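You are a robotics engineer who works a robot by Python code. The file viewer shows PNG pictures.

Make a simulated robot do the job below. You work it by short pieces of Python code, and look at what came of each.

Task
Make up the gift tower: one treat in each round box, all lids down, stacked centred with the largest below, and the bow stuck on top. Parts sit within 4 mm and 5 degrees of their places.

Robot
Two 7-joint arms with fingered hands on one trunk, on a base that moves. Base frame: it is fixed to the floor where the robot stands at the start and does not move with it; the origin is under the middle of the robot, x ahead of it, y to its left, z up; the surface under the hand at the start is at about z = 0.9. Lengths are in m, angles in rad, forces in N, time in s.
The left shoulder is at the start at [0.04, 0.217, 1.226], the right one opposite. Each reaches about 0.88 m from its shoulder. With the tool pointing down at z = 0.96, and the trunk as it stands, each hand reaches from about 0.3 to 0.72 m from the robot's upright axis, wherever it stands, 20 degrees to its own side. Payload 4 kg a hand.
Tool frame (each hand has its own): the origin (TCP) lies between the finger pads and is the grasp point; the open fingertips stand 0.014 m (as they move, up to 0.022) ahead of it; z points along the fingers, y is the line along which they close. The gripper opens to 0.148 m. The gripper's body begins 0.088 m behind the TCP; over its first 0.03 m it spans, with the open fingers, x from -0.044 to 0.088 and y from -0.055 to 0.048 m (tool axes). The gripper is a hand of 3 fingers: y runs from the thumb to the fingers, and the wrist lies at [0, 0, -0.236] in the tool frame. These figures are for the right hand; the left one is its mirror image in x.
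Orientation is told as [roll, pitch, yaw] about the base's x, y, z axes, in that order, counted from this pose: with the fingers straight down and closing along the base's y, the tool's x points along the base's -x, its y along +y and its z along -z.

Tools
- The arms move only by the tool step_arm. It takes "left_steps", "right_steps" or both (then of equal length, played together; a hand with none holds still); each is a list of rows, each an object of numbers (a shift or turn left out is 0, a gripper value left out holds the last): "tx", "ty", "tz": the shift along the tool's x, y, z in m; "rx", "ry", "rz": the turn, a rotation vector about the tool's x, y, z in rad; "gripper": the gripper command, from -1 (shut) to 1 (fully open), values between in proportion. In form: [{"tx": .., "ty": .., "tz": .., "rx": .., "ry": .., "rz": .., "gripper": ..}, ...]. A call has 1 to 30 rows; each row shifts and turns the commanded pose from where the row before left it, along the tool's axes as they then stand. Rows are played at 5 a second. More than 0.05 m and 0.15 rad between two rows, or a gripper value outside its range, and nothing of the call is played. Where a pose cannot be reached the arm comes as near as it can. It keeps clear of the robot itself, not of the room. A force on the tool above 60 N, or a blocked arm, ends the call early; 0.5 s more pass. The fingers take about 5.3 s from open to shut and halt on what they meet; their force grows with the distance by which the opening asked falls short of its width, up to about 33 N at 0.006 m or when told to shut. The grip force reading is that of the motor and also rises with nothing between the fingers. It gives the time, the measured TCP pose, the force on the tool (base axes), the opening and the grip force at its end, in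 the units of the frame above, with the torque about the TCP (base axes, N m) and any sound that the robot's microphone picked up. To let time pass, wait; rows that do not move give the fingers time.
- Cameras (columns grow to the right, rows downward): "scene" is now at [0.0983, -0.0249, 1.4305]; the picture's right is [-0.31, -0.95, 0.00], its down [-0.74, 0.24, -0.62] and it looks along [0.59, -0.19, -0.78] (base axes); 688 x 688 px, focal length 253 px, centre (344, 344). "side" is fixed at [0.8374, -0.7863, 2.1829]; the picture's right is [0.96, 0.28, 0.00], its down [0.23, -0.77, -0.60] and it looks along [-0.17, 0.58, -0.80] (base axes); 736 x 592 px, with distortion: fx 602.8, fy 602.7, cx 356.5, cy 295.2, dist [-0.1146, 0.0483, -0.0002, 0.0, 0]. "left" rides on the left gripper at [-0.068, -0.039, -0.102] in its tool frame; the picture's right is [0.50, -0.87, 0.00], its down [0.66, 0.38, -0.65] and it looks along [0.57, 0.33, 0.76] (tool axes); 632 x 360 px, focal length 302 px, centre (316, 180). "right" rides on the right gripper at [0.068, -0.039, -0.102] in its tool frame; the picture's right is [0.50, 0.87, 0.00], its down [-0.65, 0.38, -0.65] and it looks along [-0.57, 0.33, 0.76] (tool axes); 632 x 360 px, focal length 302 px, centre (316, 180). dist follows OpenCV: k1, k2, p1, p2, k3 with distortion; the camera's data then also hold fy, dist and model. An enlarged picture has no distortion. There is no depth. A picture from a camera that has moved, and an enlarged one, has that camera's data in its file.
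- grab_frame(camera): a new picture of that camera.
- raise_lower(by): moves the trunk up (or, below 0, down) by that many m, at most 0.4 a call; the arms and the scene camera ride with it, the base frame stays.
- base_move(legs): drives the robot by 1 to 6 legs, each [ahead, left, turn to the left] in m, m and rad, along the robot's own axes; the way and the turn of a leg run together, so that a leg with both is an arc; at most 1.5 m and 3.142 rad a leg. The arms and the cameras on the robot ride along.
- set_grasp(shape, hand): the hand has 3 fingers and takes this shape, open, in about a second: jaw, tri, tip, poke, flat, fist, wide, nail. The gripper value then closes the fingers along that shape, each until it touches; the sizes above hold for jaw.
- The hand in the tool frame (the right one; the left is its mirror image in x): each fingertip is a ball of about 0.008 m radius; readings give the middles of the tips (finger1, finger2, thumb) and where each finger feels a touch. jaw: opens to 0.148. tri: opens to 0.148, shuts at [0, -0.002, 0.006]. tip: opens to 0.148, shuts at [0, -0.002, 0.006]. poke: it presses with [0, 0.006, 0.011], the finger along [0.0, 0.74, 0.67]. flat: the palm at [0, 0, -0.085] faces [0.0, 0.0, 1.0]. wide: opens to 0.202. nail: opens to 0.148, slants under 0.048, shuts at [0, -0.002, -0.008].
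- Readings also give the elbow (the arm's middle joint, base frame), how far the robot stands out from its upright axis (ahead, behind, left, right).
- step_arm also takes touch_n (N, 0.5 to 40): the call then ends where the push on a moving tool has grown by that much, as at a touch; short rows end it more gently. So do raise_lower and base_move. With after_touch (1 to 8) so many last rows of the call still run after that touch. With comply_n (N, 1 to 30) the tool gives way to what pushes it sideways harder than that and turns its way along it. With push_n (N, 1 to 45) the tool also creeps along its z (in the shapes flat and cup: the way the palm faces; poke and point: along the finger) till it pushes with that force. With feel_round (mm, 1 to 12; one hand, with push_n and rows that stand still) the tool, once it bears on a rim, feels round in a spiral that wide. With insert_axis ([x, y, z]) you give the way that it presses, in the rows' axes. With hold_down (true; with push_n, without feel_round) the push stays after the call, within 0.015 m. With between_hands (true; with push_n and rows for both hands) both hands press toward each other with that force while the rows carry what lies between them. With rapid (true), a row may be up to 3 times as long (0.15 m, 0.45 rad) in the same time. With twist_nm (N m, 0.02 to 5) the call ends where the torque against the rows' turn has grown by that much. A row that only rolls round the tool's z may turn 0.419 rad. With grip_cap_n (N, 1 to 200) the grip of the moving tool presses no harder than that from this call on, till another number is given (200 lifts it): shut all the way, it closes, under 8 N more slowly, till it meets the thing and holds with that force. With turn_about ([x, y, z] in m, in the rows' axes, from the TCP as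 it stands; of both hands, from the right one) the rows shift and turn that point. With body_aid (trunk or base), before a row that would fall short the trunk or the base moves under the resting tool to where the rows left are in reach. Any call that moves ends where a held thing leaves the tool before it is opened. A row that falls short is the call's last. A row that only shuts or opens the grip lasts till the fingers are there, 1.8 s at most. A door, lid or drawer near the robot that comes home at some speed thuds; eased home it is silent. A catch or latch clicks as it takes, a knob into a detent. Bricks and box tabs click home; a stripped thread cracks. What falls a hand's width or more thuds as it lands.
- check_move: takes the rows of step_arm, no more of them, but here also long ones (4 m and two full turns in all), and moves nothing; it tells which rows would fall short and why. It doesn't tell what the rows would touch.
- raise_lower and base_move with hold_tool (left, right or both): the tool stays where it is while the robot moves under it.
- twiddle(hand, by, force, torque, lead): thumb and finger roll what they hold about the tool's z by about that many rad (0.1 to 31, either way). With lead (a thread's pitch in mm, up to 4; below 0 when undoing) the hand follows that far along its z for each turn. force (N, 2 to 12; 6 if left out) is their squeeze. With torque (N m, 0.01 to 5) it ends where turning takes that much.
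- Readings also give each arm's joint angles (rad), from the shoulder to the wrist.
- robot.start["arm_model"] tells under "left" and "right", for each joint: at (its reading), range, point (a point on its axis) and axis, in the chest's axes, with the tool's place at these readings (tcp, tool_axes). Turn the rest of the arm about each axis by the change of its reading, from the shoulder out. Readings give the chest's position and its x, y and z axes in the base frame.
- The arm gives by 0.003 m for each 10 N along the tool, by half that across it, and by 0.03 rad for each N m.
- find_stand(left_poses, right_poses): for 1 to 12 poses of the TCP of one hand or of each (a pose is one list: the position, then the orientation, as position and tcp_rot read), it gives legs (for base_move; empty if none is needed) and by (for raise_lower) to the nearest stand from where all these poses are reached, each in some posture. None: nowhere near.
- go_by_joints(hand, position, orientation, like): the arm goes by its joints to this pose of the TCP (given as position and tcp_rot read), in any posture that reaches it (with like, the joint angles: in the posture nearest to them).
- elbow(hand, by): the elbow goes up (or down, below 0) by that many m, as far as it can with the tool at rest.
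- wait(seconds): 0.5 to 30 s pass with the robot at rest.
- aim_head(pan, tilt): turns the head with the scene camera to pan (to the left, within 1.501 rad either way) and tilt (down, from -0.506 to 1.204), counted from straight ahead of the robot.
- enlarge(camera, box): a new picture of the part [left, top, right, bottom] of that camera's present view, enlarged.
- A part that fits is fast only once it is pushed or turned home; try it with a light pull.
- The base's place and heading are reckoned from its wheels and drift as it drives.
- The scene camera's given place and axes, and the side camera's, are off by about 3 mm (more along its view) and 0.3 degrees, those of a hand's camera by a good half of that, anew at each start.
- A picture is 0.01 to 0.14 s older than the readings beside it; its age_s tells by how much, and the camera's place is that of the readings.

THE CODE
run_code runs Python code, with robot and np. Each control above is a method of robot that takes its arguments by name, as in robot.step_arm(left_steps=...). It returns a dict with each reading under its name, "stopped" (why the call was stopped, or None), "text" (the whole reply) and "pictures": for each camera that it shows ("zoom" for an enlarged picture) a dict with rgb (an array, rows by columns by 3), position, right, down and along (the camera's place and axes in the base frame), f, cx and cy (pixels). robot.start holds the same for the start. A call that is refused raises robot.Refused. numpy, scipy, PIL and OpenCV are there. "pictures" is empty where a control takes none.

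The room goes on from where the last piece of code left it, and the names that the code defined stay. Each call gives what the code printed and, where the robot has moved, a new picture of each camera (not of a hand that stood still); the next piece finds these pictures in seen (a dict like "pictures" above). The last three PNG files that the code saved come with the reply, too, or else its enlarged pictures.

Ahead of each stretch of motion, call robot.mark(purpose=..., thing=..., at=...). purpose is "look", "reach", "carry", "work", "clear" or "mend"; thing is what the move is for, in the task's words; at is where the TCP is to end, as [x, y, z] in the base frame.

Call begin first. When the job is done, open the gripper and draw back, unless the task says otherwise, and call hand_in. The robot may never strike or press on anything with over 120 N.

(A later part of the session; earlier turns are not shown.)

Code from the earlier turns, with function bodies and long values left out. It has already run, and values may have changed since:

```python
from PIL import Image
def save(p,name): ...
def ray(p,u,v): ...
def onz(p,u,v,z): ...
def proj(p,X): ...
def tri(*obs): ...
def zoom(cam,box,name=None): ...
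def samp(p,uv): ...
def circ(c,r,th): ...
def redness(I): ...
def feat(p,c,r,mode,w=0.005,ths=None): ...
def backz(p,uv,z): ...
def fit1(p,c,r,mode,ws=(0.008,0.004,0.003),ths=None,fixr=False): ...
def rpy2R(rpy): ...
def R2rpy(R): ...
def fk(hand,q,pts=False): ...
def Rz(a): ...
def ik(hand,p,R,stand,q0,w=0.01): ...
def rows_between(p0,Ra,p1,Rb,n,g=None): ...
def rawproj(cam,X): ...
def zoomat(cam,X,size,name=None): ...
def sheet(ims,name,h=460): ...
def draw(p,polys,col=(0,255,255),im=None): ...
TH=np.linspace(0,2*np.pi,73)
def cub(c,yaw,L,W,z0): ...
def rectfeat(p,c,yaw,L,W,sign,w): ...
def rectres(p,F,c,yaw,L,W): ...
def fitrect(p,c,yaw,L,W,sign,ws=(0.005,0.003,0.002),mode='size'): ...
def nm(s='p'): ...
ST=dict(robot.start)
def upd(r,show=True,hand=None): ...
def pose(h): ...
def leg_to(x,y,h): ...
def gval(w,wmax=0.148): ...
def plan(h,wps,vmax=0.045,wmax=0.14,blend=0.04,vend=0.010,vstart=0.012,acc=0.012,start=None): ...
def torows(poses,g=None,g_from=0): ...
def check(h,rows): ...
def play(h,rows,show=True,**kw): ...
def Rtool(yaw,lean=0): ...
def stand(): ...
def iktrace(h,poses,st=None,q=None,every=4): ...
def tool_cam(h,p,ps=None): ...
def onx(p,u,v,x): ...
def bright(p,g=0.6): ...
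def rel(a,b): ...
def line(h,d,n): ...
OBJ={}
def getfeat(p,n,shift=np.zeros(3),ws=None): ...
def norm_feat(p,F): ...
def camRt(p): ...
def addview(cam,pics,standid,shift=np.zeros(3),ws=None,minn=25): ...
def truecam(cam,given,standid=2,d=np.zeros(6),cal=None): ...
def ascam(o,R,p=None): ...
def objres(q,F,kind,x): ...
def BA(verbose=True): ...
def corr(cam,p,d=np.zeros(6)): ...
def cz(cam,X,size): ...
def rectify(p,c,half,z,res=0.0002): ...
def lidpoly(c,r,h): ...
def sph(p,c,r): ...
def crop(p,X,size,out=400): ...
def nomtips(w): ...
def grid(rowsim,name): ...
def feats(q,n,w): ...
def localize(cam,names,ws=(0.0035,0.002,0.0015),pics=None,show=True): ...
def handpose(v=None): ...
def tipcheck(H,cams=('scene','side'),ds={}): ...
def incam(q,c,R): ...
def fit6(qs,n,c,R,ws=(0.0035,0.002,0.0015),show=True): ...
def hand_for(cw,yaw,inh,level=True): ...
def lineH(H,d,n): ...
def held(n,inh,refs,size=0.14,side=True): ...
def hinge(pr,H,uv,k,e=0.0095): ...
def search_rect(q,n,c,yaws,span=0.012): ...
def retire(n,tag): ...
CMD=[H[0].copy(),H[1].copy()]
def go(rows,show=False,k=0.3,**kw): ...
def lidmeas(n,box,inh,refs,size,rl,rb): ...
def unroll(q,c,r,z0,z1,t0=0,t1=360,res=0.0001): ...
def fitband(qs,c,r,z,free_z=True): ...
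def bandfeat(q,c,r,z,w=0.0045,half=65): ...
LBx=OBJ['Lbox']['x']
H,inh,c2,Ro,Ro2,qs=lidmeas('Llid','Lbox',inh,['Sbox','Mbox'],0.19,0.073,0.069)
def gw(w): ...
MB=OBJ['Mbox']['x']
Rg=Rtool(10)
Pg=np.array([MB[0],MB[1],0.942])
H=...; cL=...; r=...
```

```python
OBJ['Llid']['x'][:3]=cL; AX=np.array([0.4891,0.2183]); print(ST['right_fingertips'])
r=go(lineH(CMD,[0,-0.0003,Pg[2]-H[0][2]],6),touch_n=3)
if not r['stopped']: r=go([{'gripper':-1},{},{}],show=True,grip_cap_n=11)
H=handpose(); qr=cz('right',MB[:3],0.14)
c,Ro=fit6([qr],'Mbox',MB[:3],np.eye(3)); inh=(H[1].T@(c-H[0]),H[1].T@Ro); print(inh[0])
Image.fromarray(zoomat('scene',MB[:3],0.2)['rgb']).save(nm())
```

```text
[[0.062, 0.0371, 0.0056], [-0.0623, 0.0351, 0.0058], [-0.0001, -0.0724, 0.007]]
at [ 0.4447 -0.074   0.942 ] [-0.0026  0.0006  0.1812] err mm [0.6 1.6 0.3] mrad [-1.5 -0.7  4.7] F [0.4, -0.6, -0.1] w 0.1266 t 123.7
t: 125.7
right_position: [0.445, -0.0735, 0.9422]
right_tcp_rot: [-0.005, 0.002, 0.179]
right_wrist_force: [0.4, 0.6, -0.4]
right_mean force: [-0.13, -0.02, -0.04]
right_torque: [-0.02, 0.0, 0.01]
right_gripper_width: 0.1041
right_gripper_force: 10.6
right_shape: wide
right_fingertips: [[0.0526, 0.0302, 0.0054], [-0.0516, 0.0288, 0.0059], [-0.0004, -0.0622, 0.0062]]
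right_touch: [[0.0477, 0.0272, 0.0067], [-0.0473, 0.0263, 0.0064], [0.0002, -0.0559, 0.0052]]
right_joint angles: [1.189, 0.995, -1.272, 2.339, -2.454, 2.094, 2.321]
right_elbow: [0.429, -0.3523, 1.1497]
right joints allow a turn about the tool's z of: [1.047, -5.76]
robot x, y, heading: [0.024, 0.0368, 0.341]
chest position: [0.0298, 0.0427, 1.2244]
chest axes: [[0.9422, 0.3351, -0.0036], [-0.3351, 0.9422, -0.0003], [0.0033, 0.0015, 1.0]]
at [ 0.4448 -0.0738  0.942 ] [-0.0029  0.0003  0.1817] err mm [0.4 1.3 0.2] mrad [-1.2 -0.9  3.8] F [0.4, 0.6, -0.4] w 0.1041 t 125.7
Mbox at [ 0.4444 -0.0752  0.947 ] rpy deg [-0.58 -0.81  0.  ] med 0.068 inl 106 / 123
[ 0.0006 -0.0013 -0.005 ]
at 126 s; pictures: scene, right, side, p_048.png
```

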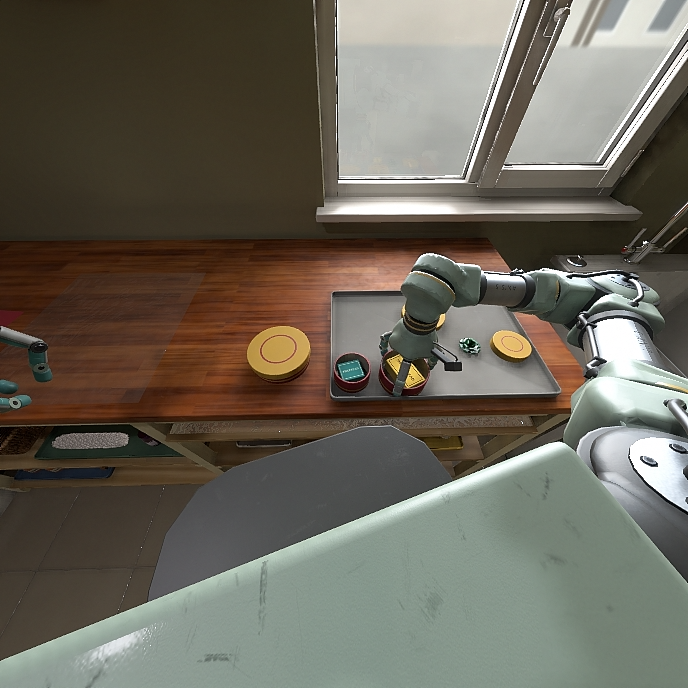

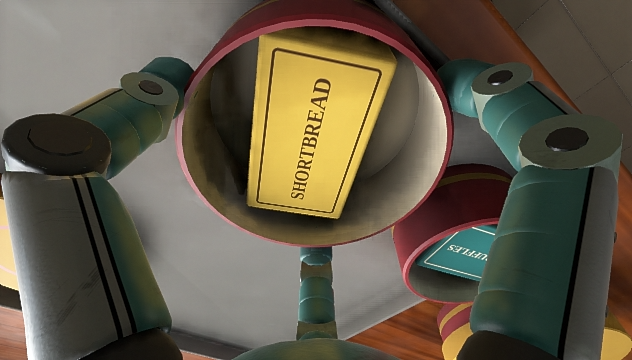

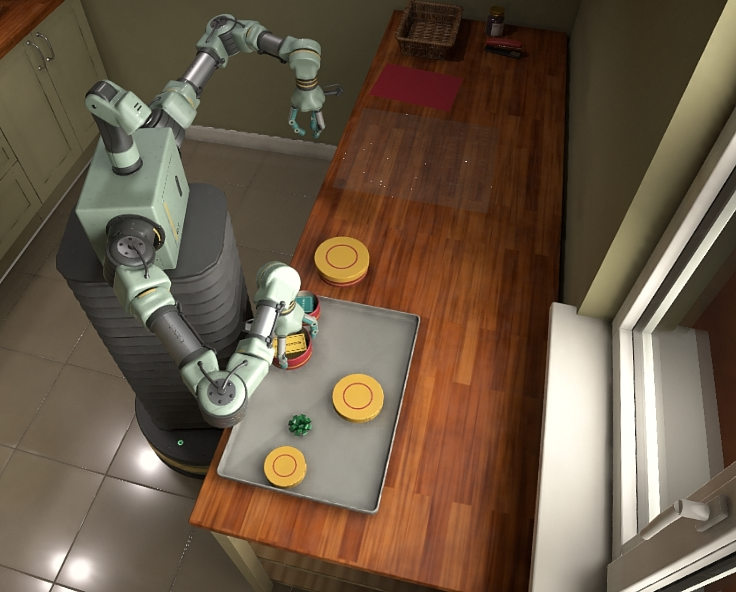

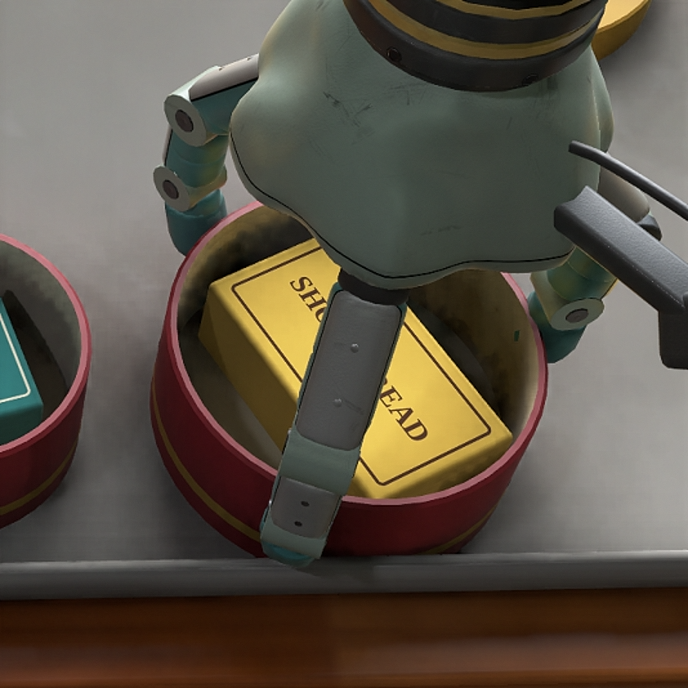

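```python
inh=(np.array([0.0007,-0.0012,-0.0064]),H[1].T); retire('Mbox','1')
Ph,Rh=hand_for([AX[0],AX[1],1.001],30,inh)
robot.mark(purpose='carry',thing='medium round box',at=(Ph-[0,0,0.009]).tolist())
ps=plan('right',[(CMD[0]+[0.006,0,0.088],CMD[1]),(Ph+[0,0,0.036],Rh),(Ph,Rh)],vmax=0.032,acc=0.006,vstart=0.006,vend=0.003,blend=[0.032,0.022],start=tuple(CMD)); print(len(ps))
r=go(torows(ps))
def boxmeas(n,inh,refs,size,rb):
    H=handpose(); cw=H[0]+H[1]@inh[0]; qr=cz('right',cw,0.14)
    c,Ro=fit6([qr],n,cw,np.eye(3)); print(' in hand',H[1].T@(c-H[0]))
    vs=localize('scene',refs); qsc=corr('scene',zoomat('scene',cw-[0,0,0.03],size),vs['d']); qsd=cz('side',cw-[0,0,0.03],size)
    c2,Ro2=fit6([qsc,qsd],n,cw,np.eye(3)); print(' off axis mm',((c2[:2]-AX)*1000).round(2))
    try: print(' band',fitband([qsc,qsd],c2,rb,c2[2]-0.037))
    except Exception as e: print(' no band')
    ims=[]
    for q in(qsc,qsd):
        q=crop(q,cw-[0,0,0.035],size,700); ims.append(draw(q,[circ(OBJ['Llid']['x'][:3]-[0,0,0.02],0.073,TH),circ(c2,OBJ[n]['x'][3],TH)]))
    sheet(ims,nm(),700); return H,c2,Ro2,(qr,qsc,qsd)
H,c2,Ro2,qs=boxmeas('Mbox',inh,['Sbox'],0.2,0.055); print('L band',fitband(qs[1:],AX,0.069,0.9078))
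```

```text
19
at [0.4884 0.2195 0.9951] [-0.0021  0.      0.519 ] err mm [-0.7 -0.1  0.5] mrad [ 0.8  0.2 -4.6] F [0.0, 0.3, -0.5] w 0.104 t 130.2
Mbox at [0.4885 0.2182 0.9999] rpy deg [ 0.1  -1.03 -0.  ] med 0.069 inl 113 / 123
 in hand [ 0.0006 -0.0012 -0.0048]
  scene Sbox inliers 120 / 120 med 0.003
 d [-0.   0.  -0.3  0.1 -0.1  0. ]
Mbox at [0.489  0.2179 1.0012] rpy deg [-0.58 -0.45  0.  ] med 0.386 inl 93 / 242
 off axis mm [-0.1  -0.37]
 band (array([0.4888, 0.2171, 0.966 ]), [64, 50], np.float64(0.1))
L band (array([0.4894, 0.2187, 0.9077]), [79, 71], np.float64(0.157))
at 130 s; pictures: scene, right, side, p_049.png
```

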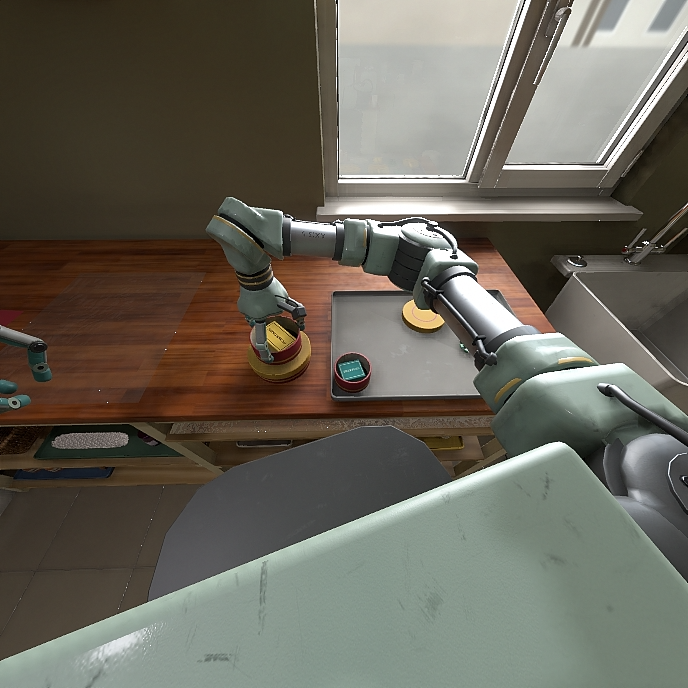

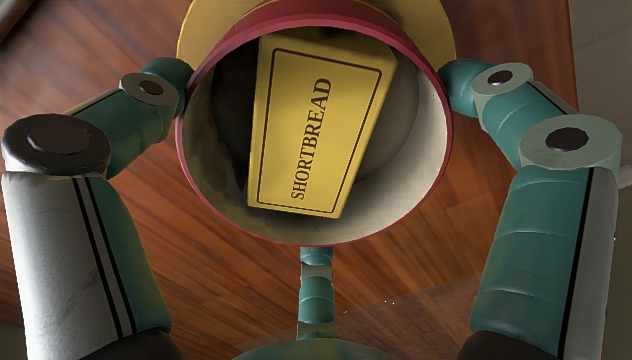

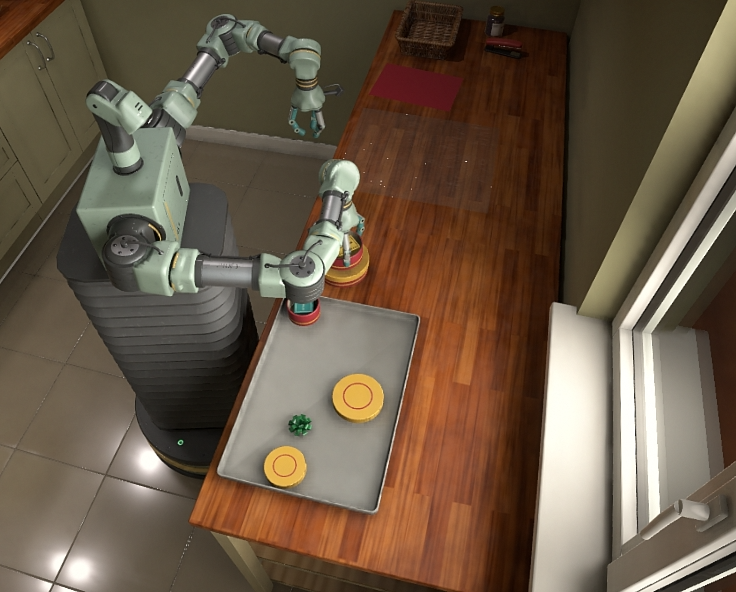

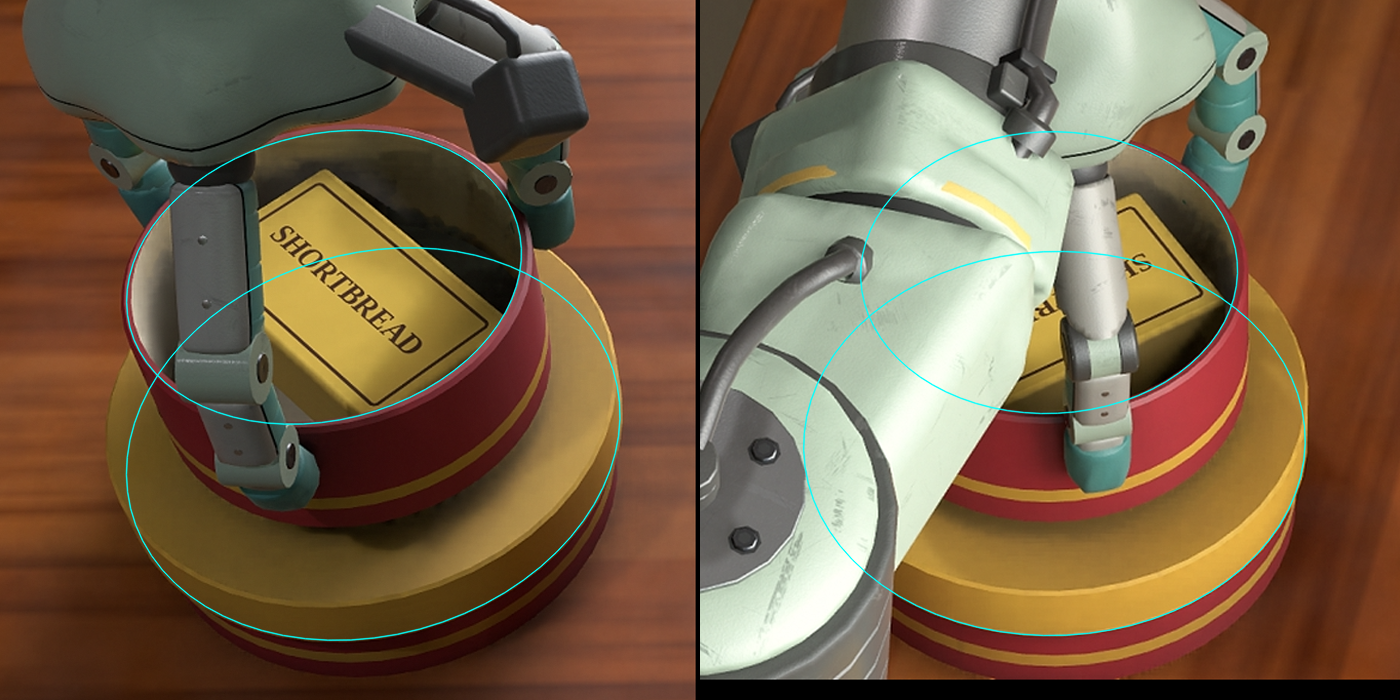

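```python
r=go(lineH(CMD,[0.0001,0.0005,-0.006],2)+lineH(CMD,[0,0,-0.008],4),touch_n=3.5)
H,c2,Ro2,qs=boxmeas('Mbox',inh,['Sbox'],0.2,0.055); print('L band',fitband(qs[1:],AX,0.069,0.9078))
```

```text
STOPPED stopped in row 6 (right hand): the force on the tool changed by as much as was asked; the commanded pose now lies on the row's line, as far along as the tool got
at [0.4898 0.2188 0.9849] [-0.0032  0.0012  0.518 ] err mm [ 0.8 -1.3  0. ] mrad [-1.   0.7 -4.2] F [0.0, 1.6, -0.3] w 0.1039 t 132.1
Mbox at [0.4897 0.2175 0.99  ] rpy deg [-0.09 -1.03  0.  ] med 0.07 inl 111 / 123
 in hand [ 0.0008 -0.0012 -0.0051]
  scene Sbox inliers 120 / 120 med 0.003
 d [-0.  -0.  -0.2  0.1 -0.  -0. ]
Mbox at [0.4905 0.2179 0.991 ] rpy deg [-0.58 -0.19  0.  ] med 0.328 inl 100 / 242
 off axis mm [ 1.36 -0.36]
 band (array([0.4904, 0.2173, 0.9554]), [62, 52], np.float64(0.102))
L band (array([0.4897, 0.2186, 0.9076]), [80, 69], np.float64(0.142))
at 132 s; pictures: scene, right, side, p_050.png
```

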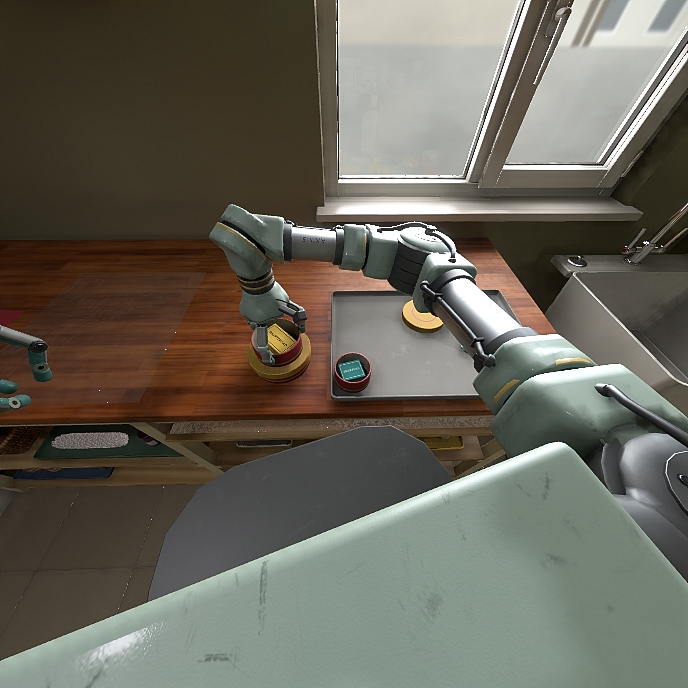

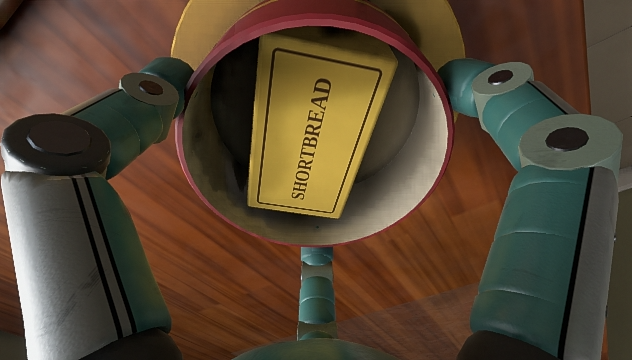

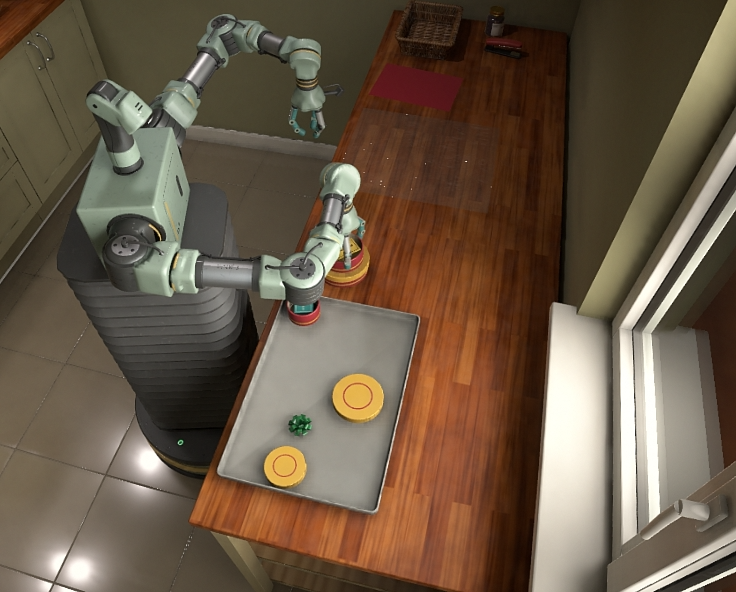

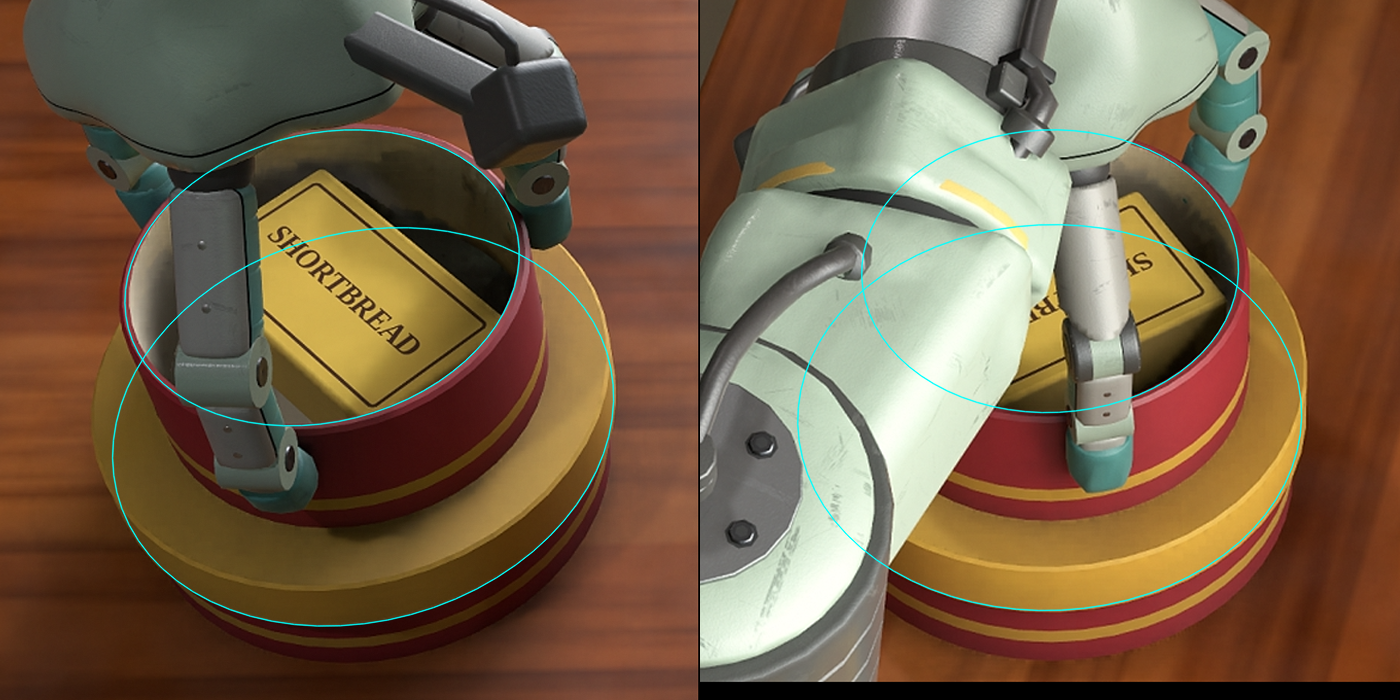

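```python
robot.mark(purpose='clear',thing='medium round box',at=[0.49,0.219,1.03])
r=go([{'gripper':gw(0.120)}],k=0.3); print(r.get('right_touch'))
x=OBJ['Mlid']['x']; Rg=Rtool(5); Pg=np.array([x[0],x[1],0.921])
if not r.get('right_touch'):
    robot.mark(purpose='reach',thing='medium lid',at=Pg.tolist())
    ps=plan('right',[(CMD[0]+[0,0,0.068],CMD[1]),(Pg+[0,0,0.095],Rg),(Pg+[0,0,0.028],Rg)],vmax=0.04,acc=0.008,vstart=0.008,vend=0.004,blend=[0.032,0.04],start=tuple(CMD)); print(len(ps))
    r=go(torows(ps,gw(0.136)))
    v=localize('right',['Mlid']); H=handpose(v); print('vision',H[0],R2rpy(H[1]),Pg)
    vs=localize('scene',['Sbox','Mlid'],show=False); qsc=corr('scene',zoomat('scene',c2-[0,0,0.03],0.2),vs['d']); qsd=cz('side',c2-[0,0,0.03],0.2)
    cM,_=fit6([qsc,qsd],'Mbox',[c2[0],c2[1],0.9923],np.eye(3)); print([fit1(q,[cM[0],cM[1],0.9924],0.0529,'inner',ws=(0.004,0.004)) for q in(qsc,qsd)])
    print('M band',fitband([qsc,qsd],cM,0.055,0.9555),'L band',fitband([qsc,qsd],AX,0.069,0.9078))
    b=search_rect(qsc,'short',[cM[0],cM[1],0.9815],np.radians(np.arange(35,60,1.0)),0.007); fit6([qsc,qsd],'short',b[1],Rz(b[2]),ws=(0.002,0.0015))
    sheet([qsc,qsd],nm(),600)
```

```text
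at [0.4896 0.219  0.9846] [-0.0028  0.0006  0.5182] err mm [ 0.4 -0.7 -0.3] mrad [-0.   0.1 -2.7] F [-0.1, 0.2, 1.1] w 0.1186 t 133.5
None
19
at [ 0.6462 -0.1566  0.949 ] [ 0.0004 -0.0034  0.0929] err mm [ 0.7  2.  -0. ] mrad [ 0.7 -3.3  5.6] F [-0.1, 0.0, 0.4] w 0.1345 t 138.4
  right Mlid inliers 120 / 120 med 0.017
 d [-0.3 -1.2 -0.3  1.1 -0.1  0. ]
vision [ 0.6454 -0.1575  0.9483] [-0.0002 -0.0025  0.0928] [ 0.6455 -0.1585  0.921 ]
Mbox at [0.4905 0.2175 0.9916] rpy deg [ 0.03 -0.02 -0.  ] med 0.065 inl 243 / 243
[(array([0.4898, 0.2172, 0.9924]), np.float64(0.05279377185258213), np.float64(6.109673322905046e-06), 120), (array([0.4907, 0.2168, 0.9924]), np.float64(0.05284494259924904), np.float64(6.994704229177501e-05), 120)]
M band (array([0.4904, 0.2174, 0.955 ]), [80, 80], np.float64(0.138)) L band (array([0.4896, 0.2182, 0.908 ]), [80, 80], np.float64(0.154))
short at [0.4918 0.2149 0.9806] rpy deg [ 0.01  0.   48.16] med 0.009 inl 123 / 123
at 138 s; pictures: scene, right, side, p_051.png
```

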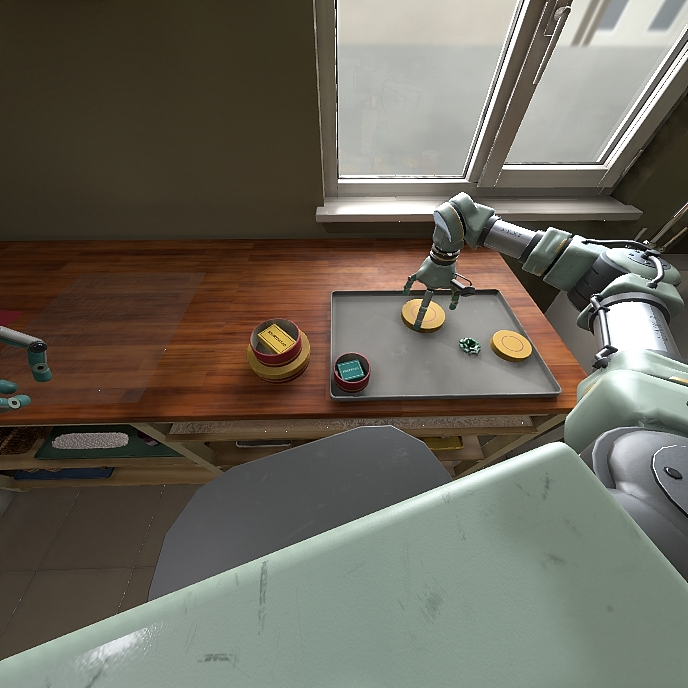

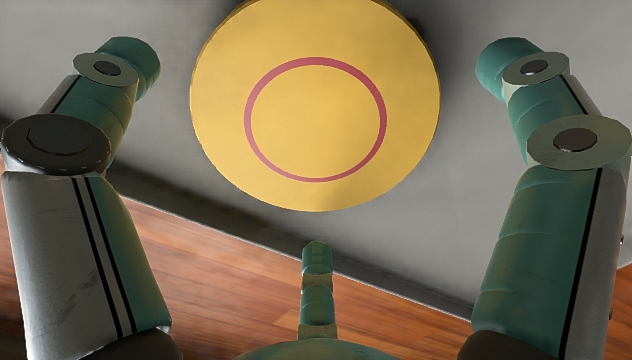

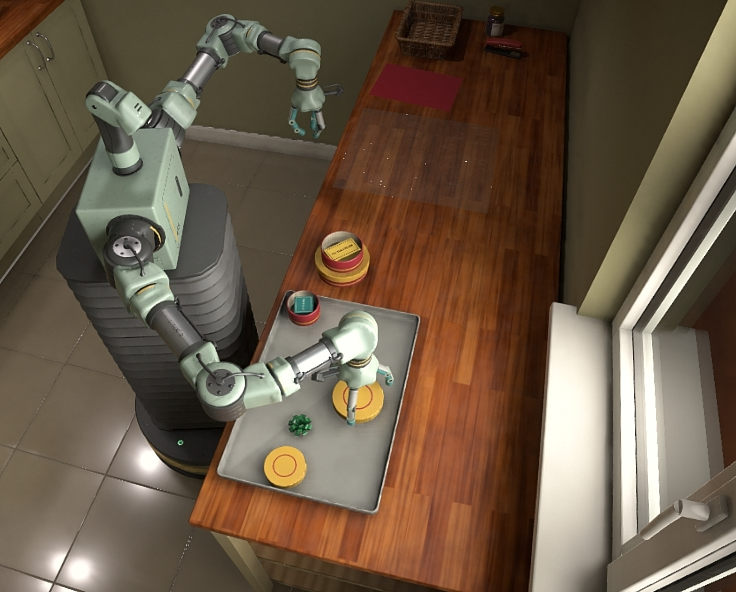

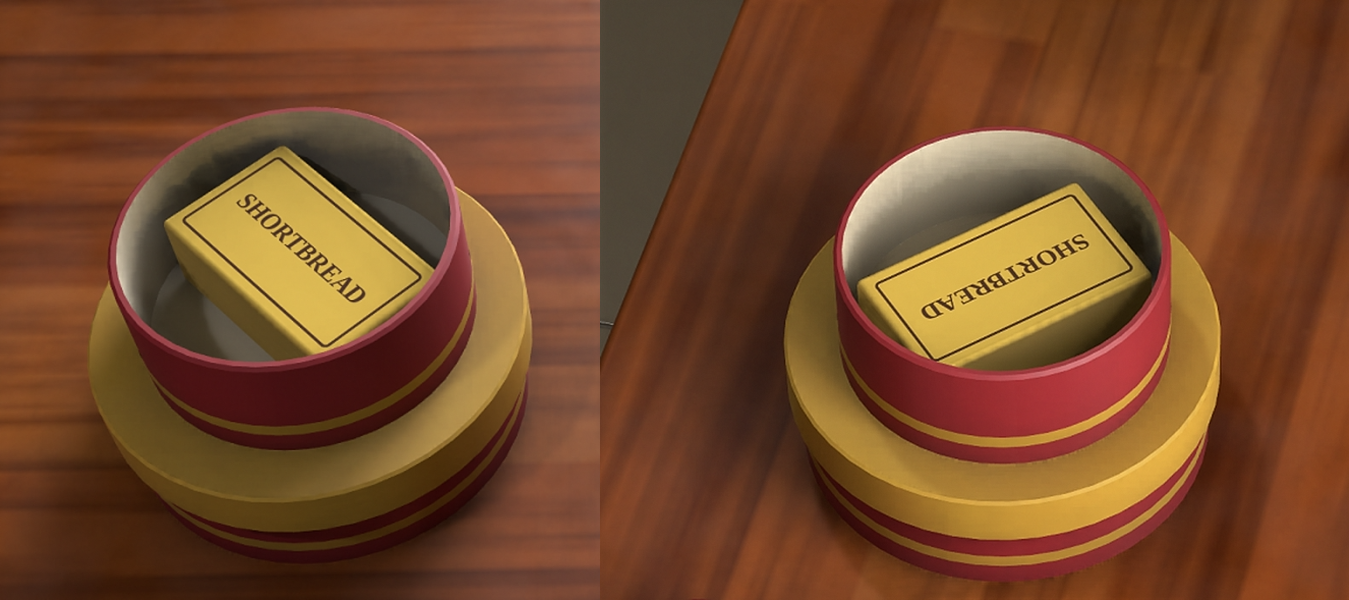

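```python
OBJ['Mbox']['x'][:3]=cM
r=go(lineH(CMD,[0,-0.0005,Pg[2]-H[0][2]],6),touch_n=3)
if not r['stopped']:
    r=go([{'gripper':-1},{},{}],grip_cap_n=11); print(ST['right_fingertips'],r.get('right_touch'),ST['right_gripper_force'])
    H=handpose(); x=OBJ['Mlid']['x']; qr=cz('right',x[:3],0.12)
    c,Ro=fit6([qr],'Mlid',x[:3],np.eye(3)); inh=(H[1].T@(c-H[0]),H[1].T@Ro); print(inh[0])
    if r.get('right_touch') and all(t is not None for t in r['right_touch']):
        retire('Mlid','0')
        Ph,Rh=hand_for([cM[0],cM[1],cM[2]+0.030],30,inh)
        robot.mark(purpose='carry',thing='medium lid',at=(Ph-[0,0,0.027]).tolist())
        ps=plan('right',[(CMD[0]+[0,0,0.10],CMD[1]),(Ph+[0,0,0.04],Rh),(Ph,Rh)],vmax=0.036,acc=0.007,vstart=0.006,vend=0.003,blend=[0.05,0.025],start=tuple(CMD)); print(len(ps))
        r=go(torows(ps))
        H,inh,c2,Ro,Ro2,qs=lidmeas('Mlid','Mbox',inh,['Sbox'],0.18,0.059,0.055); print('M band',fitband(qs[1:],cM,0.055,0.9555))
```

```text
at [ 0.645  -0.1574  0.9206] [-0.0005 -0.0023  0.0928] err mm [-0.7  1.1 -1. ] mrad [-0.5 -1.4  3.8] F [-0.6, -1.0, -0.3] w 0.1345 t 140.0
at [ 0.6449 -0.1574  0.9206] [-0.0011 -0.0025  0.0925] err mm [-0.5  0.7 -0.7] mrad [-0.9 -1.2  2.4] F [0.0, -0.1, -0.3] w 0.1131 t 141.8
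[[0.0566, 0.032, 0.0055], [-0.056, 0.0311, 0.0056], [-0.0001, -0.0655, 0.0058]] [[0.0514, 0.029, 0.0056], [-0.051, 0.0299, 0.0059], [-0.0008, -0.0611, 0.0031]] 11.4
Mlid at [ 0.645  -0.159   0.9233] rpy deg [ 0.18 -0.15 -0.  ] med 0.017 inl 123 / 123
[ 0.0001 -0.0015 -0.0027]
21
at [0.4922 0.2205 1.0202] [-0.0026  0.0012  0.5233] err mm [2.4 1.7 1.3] mrad [ 0.6  1.5 -0.3] F [-0.4, 0.4, 0.8] w 0.1132 t 146.7
Mlid at [0.4928 0.2192 1.0228] rpy deg [-0.01  0.17 -0.  ] med 0.014 inl 123 / 123
 in hand [ 0.0001 -0.0014 -0.0026] change [0.0001 0.0001 0.0001]
Mlid at [0.4924 0.2181 1.0219] rpy deg [-0.    0.13  0.  ] med 0.093 inl 125 / 242
   scene [0.4923 0.2182 1.0219] 3e-05 0.103
   side [0.4922 0.2181 1.0219] 9e-05 1.18
 lid - box (mm) [ 1.86  0.66 30.26]
M band (array([0.4906, 0.2177, 0.9546]), [80, 67], np.float64(0.134))
at 147 s; pictures: scene, right, side, p_052.png
```

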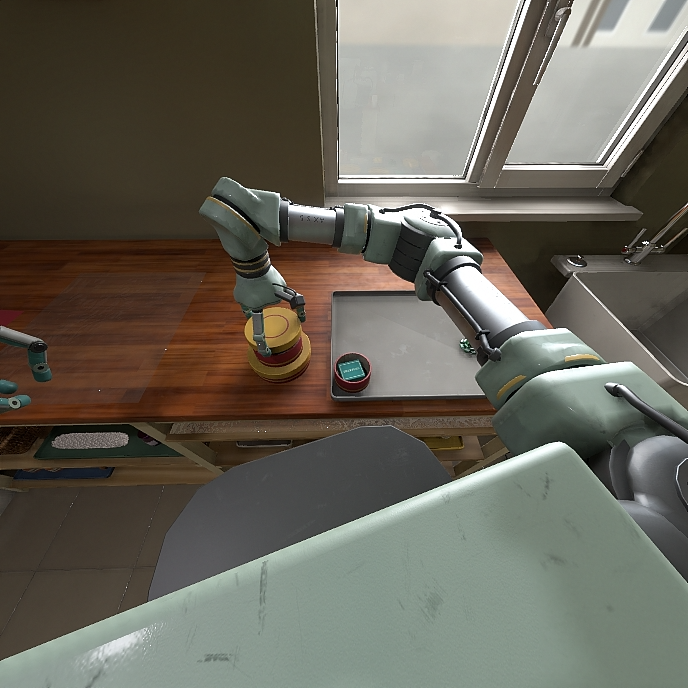

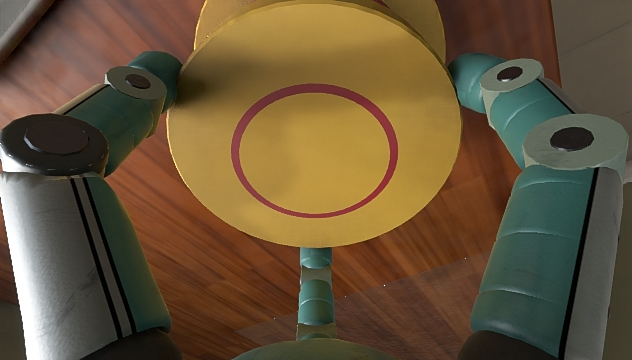

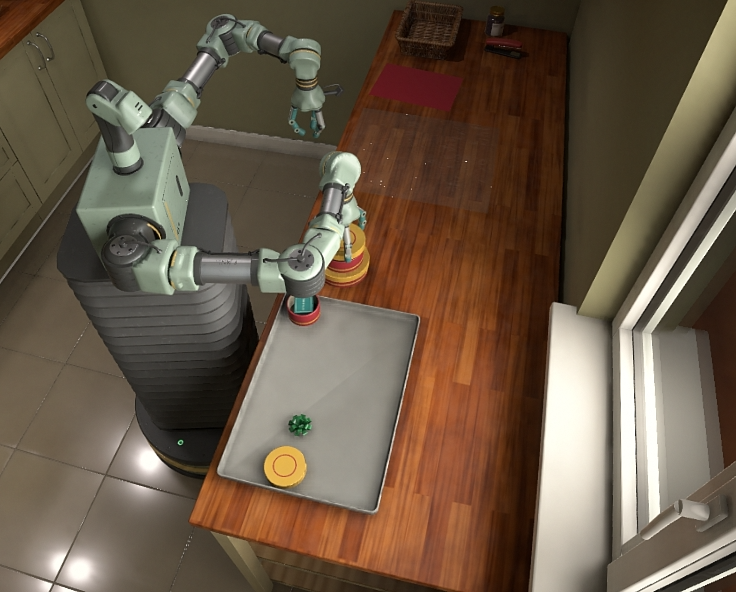

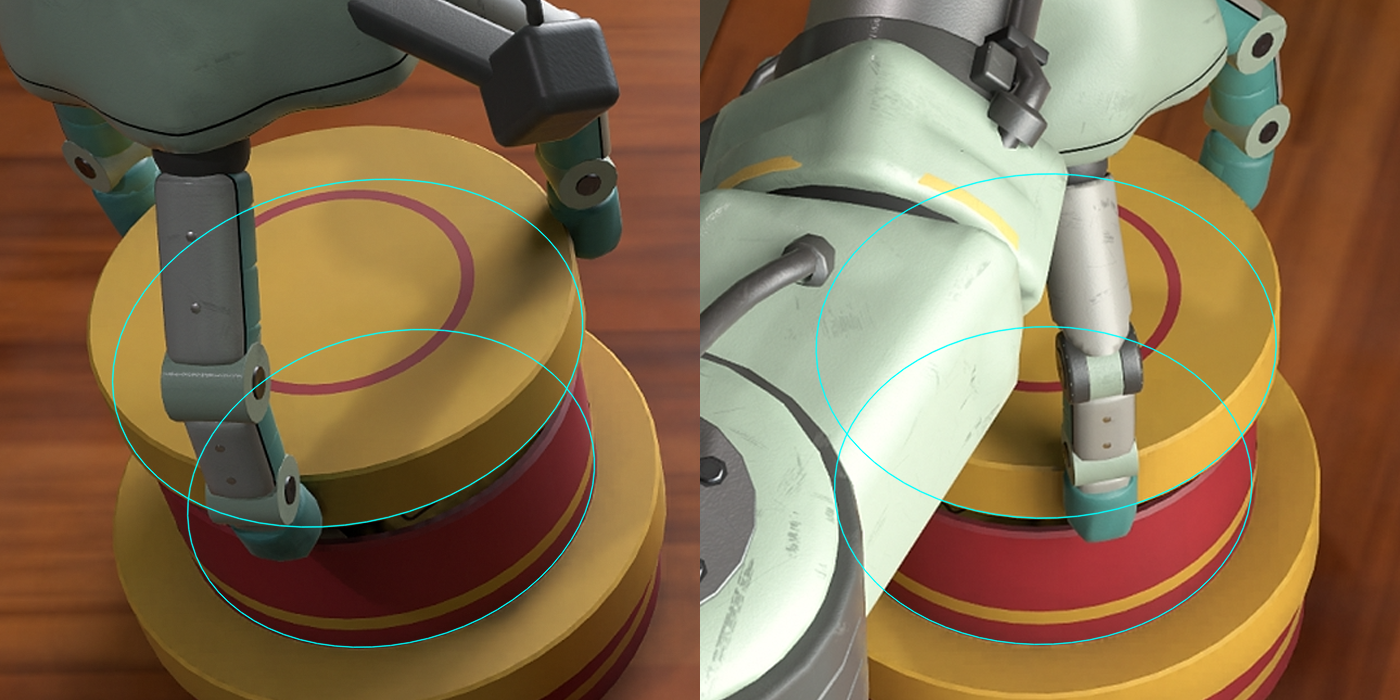

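```python
r=go(lineH(CMD,[-0.0017,-0.0001,-0.0072],3))
H,inh,c2,Ro,Ro2,qs=lidmeas('Mlid','Mbox',inh,['Sbox'],0.18,0.059,0.055)
e=c2[:2]-cM[:2]
if np.linalg.norm(e)<0.0016:
    k=0.6 if np.linalg.norm(e)>0.0005 else 0
    r=go(lineH(CMD,[-k*e[0],-k*e[1],-0.0005],1)+lineH(CMD,[0,0,-0.005],2)+lineH(CMD,[0,0,-0.020],6),touch_n=5)
    H,inh,c2,Ro,Ro2,qs=lidmeas('Mlid','Mbox',inh,['Sbox'],0.18,0.059,0.055); print('M band',fitband(qs[1:],cM,0.055,0.955),'L band',fitband(qs[1:],AX,0.069,0.9078))
```

```text
at [0.4904 0.2176 1.0124] [-0.004   0.0005  0.522 ] err mm [ 1.6 -1.6  0.3] mrad [-0.4 -0.2 -1.5] F [0.0, -0.4, -0.2] w 0.1132 t 147.7
Mlid at [0.491  0.2163 1.015 ] rpy deg [-0.04  0.06 -0.  ] med 0.015 inl 123 / 123
 in hand [ 0.0001 -0.0014 -0.0026] change [-0. -0.  0.]
Mlid at [0.4912 0.2172 1.015 ] rpy deg [-0.11  0.04 -0.  ] med 0.078 inl 125 / 242
   scene [0.4912 0.2173 1.015 ] 1e-05 0.071
   side [0.4902 0.2176 1.015 ] 0.00063 1.032
 lid - box (mm) [ 0.68 -0.21 23.39]
STOPPED stopped in row 9 (right hand): the force on the tool changed by as much as was asked; the commanded pose now lies on the row's line, as far along as the tool got
at [0.49   0.2183 0.9914] [-0.0016  0.0008  0.5218] err mm [ 1.1 -0.6  0. ] mrad [ 1.7  1.2 -1.2] F [0.1, -0.2, 1.1] w 0.1131 t 150.3
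Mlid at [0.4905 0.2173 0.9941] rpy deg [ 0.12 -0.    0.  ] med 0.018 inl 123 / 123
 in hand [ 0.     -0.0011 -0.0027] change [-0.0001  0.0003 -0.0001]
Mlid at [0.4908 0.2178 0.9946] rpy deg [ 0.07 -0.06  0.  ] med 0.108 inl 126 / 242
   scene [0.4907 0.218  0.9946] 0.0001 0.06
   side [0.4902 0.2179 0.9946] 0.00037 1.041
 lid - box (mm) [0.26 0.37 2.95]
M band (array([0.4906, 0.2179, 0.9546]), [65, 54], np.float64(0.125)) L band (array([0.4898, 0.2186, 0.9074]), [80, 71], np.float64(0.143))
at 150 s; pictures: scene, right, side, p_053.png, p_054.png
```

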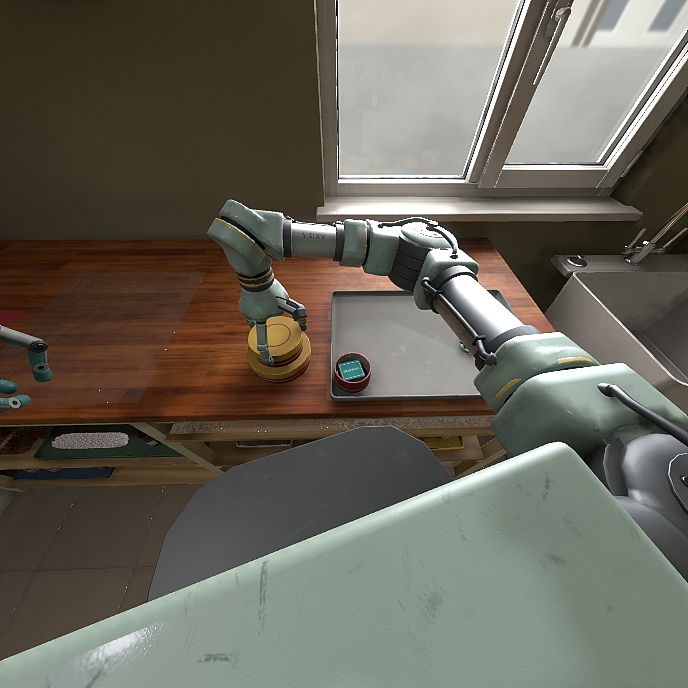

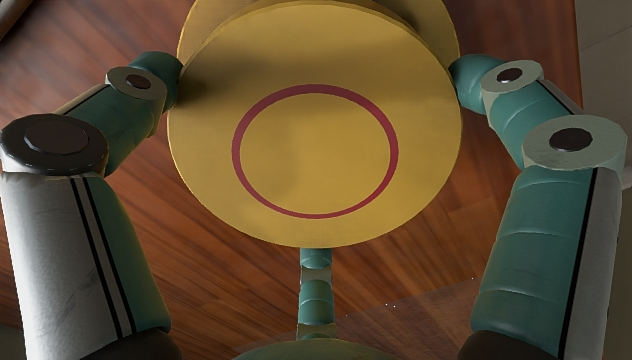

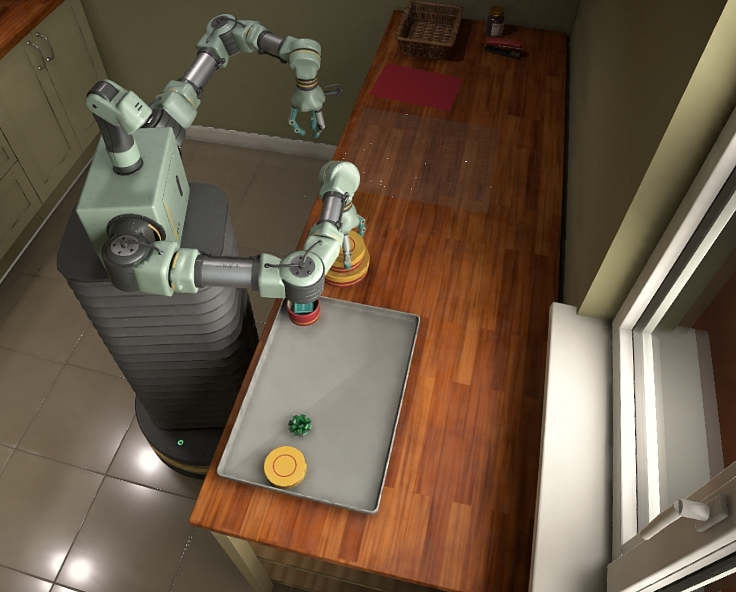

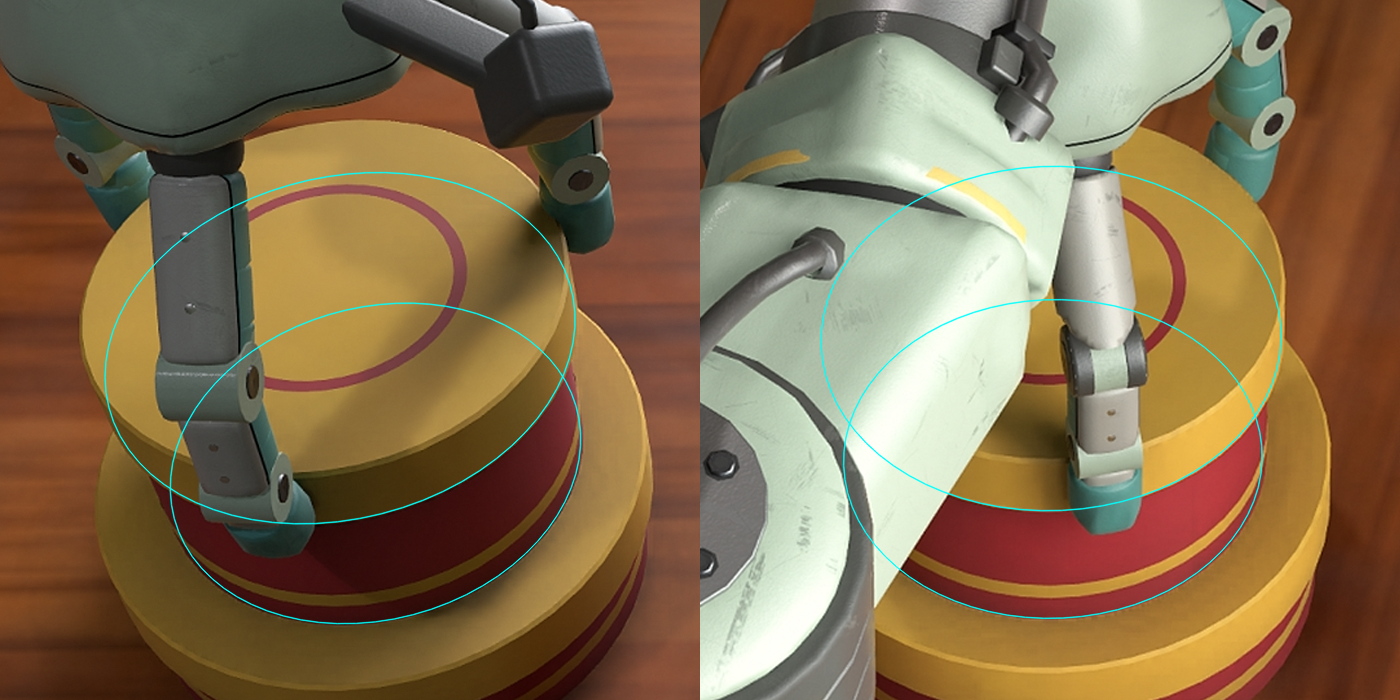

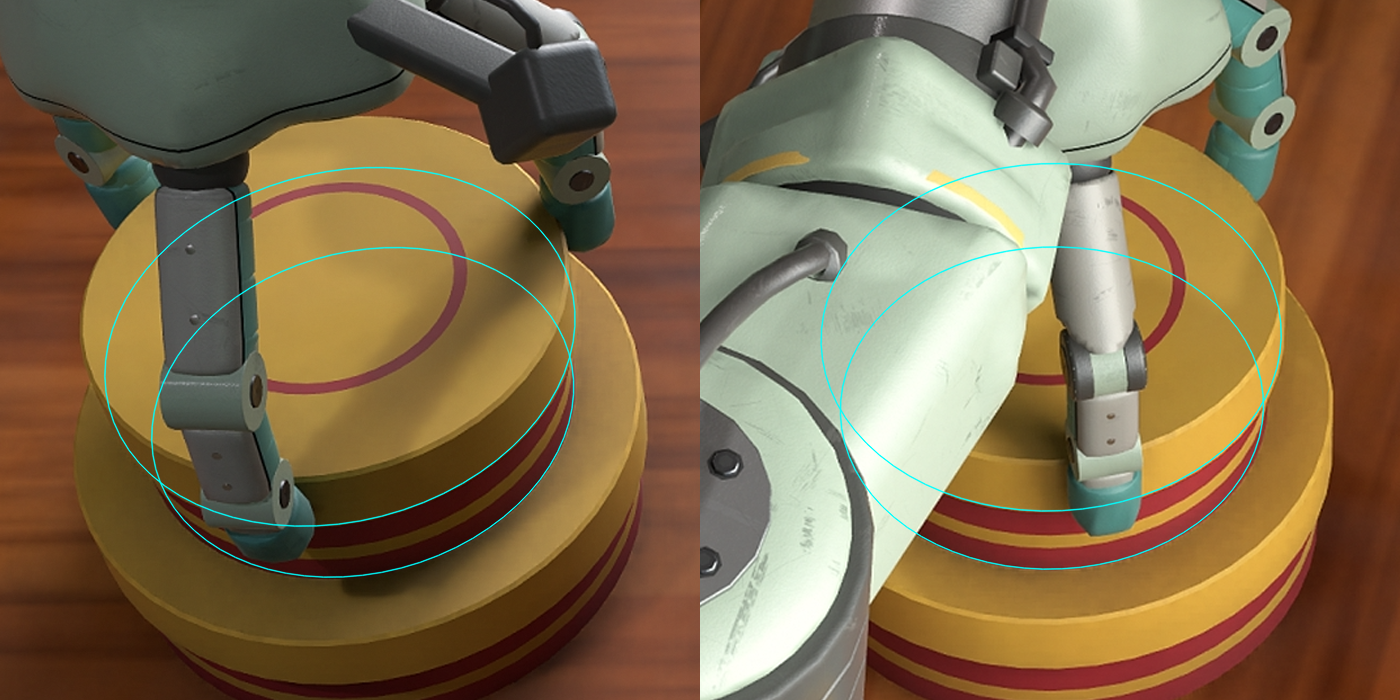

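```python
robot.mark(purpose='clear',thing='medium lid',at=[0.49,0.218,1.035])
r=go([{'gripper':gw(0.129)}],k=0.3); print(r.get('right_touch'))
SB=OBJ['Sbox']['x']; Rg=Rtool(20); Pg=np.array([SB[0],SB[1],0.9425])
if not r.get('right_touch'):
    robot.mark(purpose='reach',thing='small round box',at=Pg.tolist())
    ps=plan('right',[(CMD[0]+[0,0,0.055],CMD[1]),(Pg+[0,0,0.10],Rg),(Pg+[0,0,0.03],Rg)],vmax=0.03,acc=0.008,vstart=0.008,vend=0.004,blend=[0.028,0.035],start=tuple(CMD)); print(len(ps))
    k=next(i for i,(p,_) in enumerate(ps) if p[2]>CMD[0][2]+0.028)
    r=go(torows(ps,gw(0.101),k))
    v=localize('right',['Sbox']); H=handpose(v); print('vision',H[0],R2rpy(H[1]),Pg,ST['right_fingertips'])
    vs=localize('scene',['Sbox','Slid']); qsc=corr('scene',zoomat('scene',c2-[0,0,0.03],0.2),vs['d']); qsd=cz('side',c2-[0,0,0.03],0.2)
    cML,_=fit6([qsc,qsd],'Mlid',c2,np.eye(3))
    print('M band',fitband([qsc,qsd],cM,0.055,0.955),'L band',fitband([qsc,qsd],AX,0.069,0.9078))
    sheet([qsc,qsd],nm(),600)
```

```text
at [0.4899 0.218  0.9909] [-0.0021  0.0022  0.5216] err mm [ 0.7 -0.6 -0.5] mrad [ 0.1  1.9 -1.1] F [0.3, -0.3, 0.4] w 0.1288 t 151.7
None
14
at [0.4401 0.0417 0.9693] [-0.0058 -0.0044  0.3481] err mm [-0.8 -0.5 -3.2] mrad [-4.  -6.1 -1. ] F [0.1, 0.6, 0.1] w 0.1012 t 154.7
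  right Sbox inliers 120 / 120 med 0.007
 d [-0.7  0.9 -0.8 -0.6 -0.4 -0.1]
vision [0.4408 0.0414 0.9705] [-0.0059 -0.0051  0.3478] [0.4409 0.0422 0.9425] [[0.0495, 0.0287, 0.0062], [-0.0504, 0.0282, 0.0056], [0.0003, -0.0594, 0.0061]]
  scene Sbox inliers 99 / 119 med 0.07
  scene Slid inliers 120 / 120 med 0.015
 d [ 0.1 -0.1 -0.1  0.1 -0.1  0.4]
Mlid at [0.4908 0.2176 0.9947] rpy deg [ 0.02 -0.05 -0.  ] med 0.029 inl 243 / 243
M band (array([0.4904, 0.2177, 0.9549]), [80, 80], np.float64(0.148)) L band (array([0.4898, 0.2191, 0.9074]), [80, 60], np.float64(0.144))
at 155 s; pictures: scene, right, side, p_055.png
```

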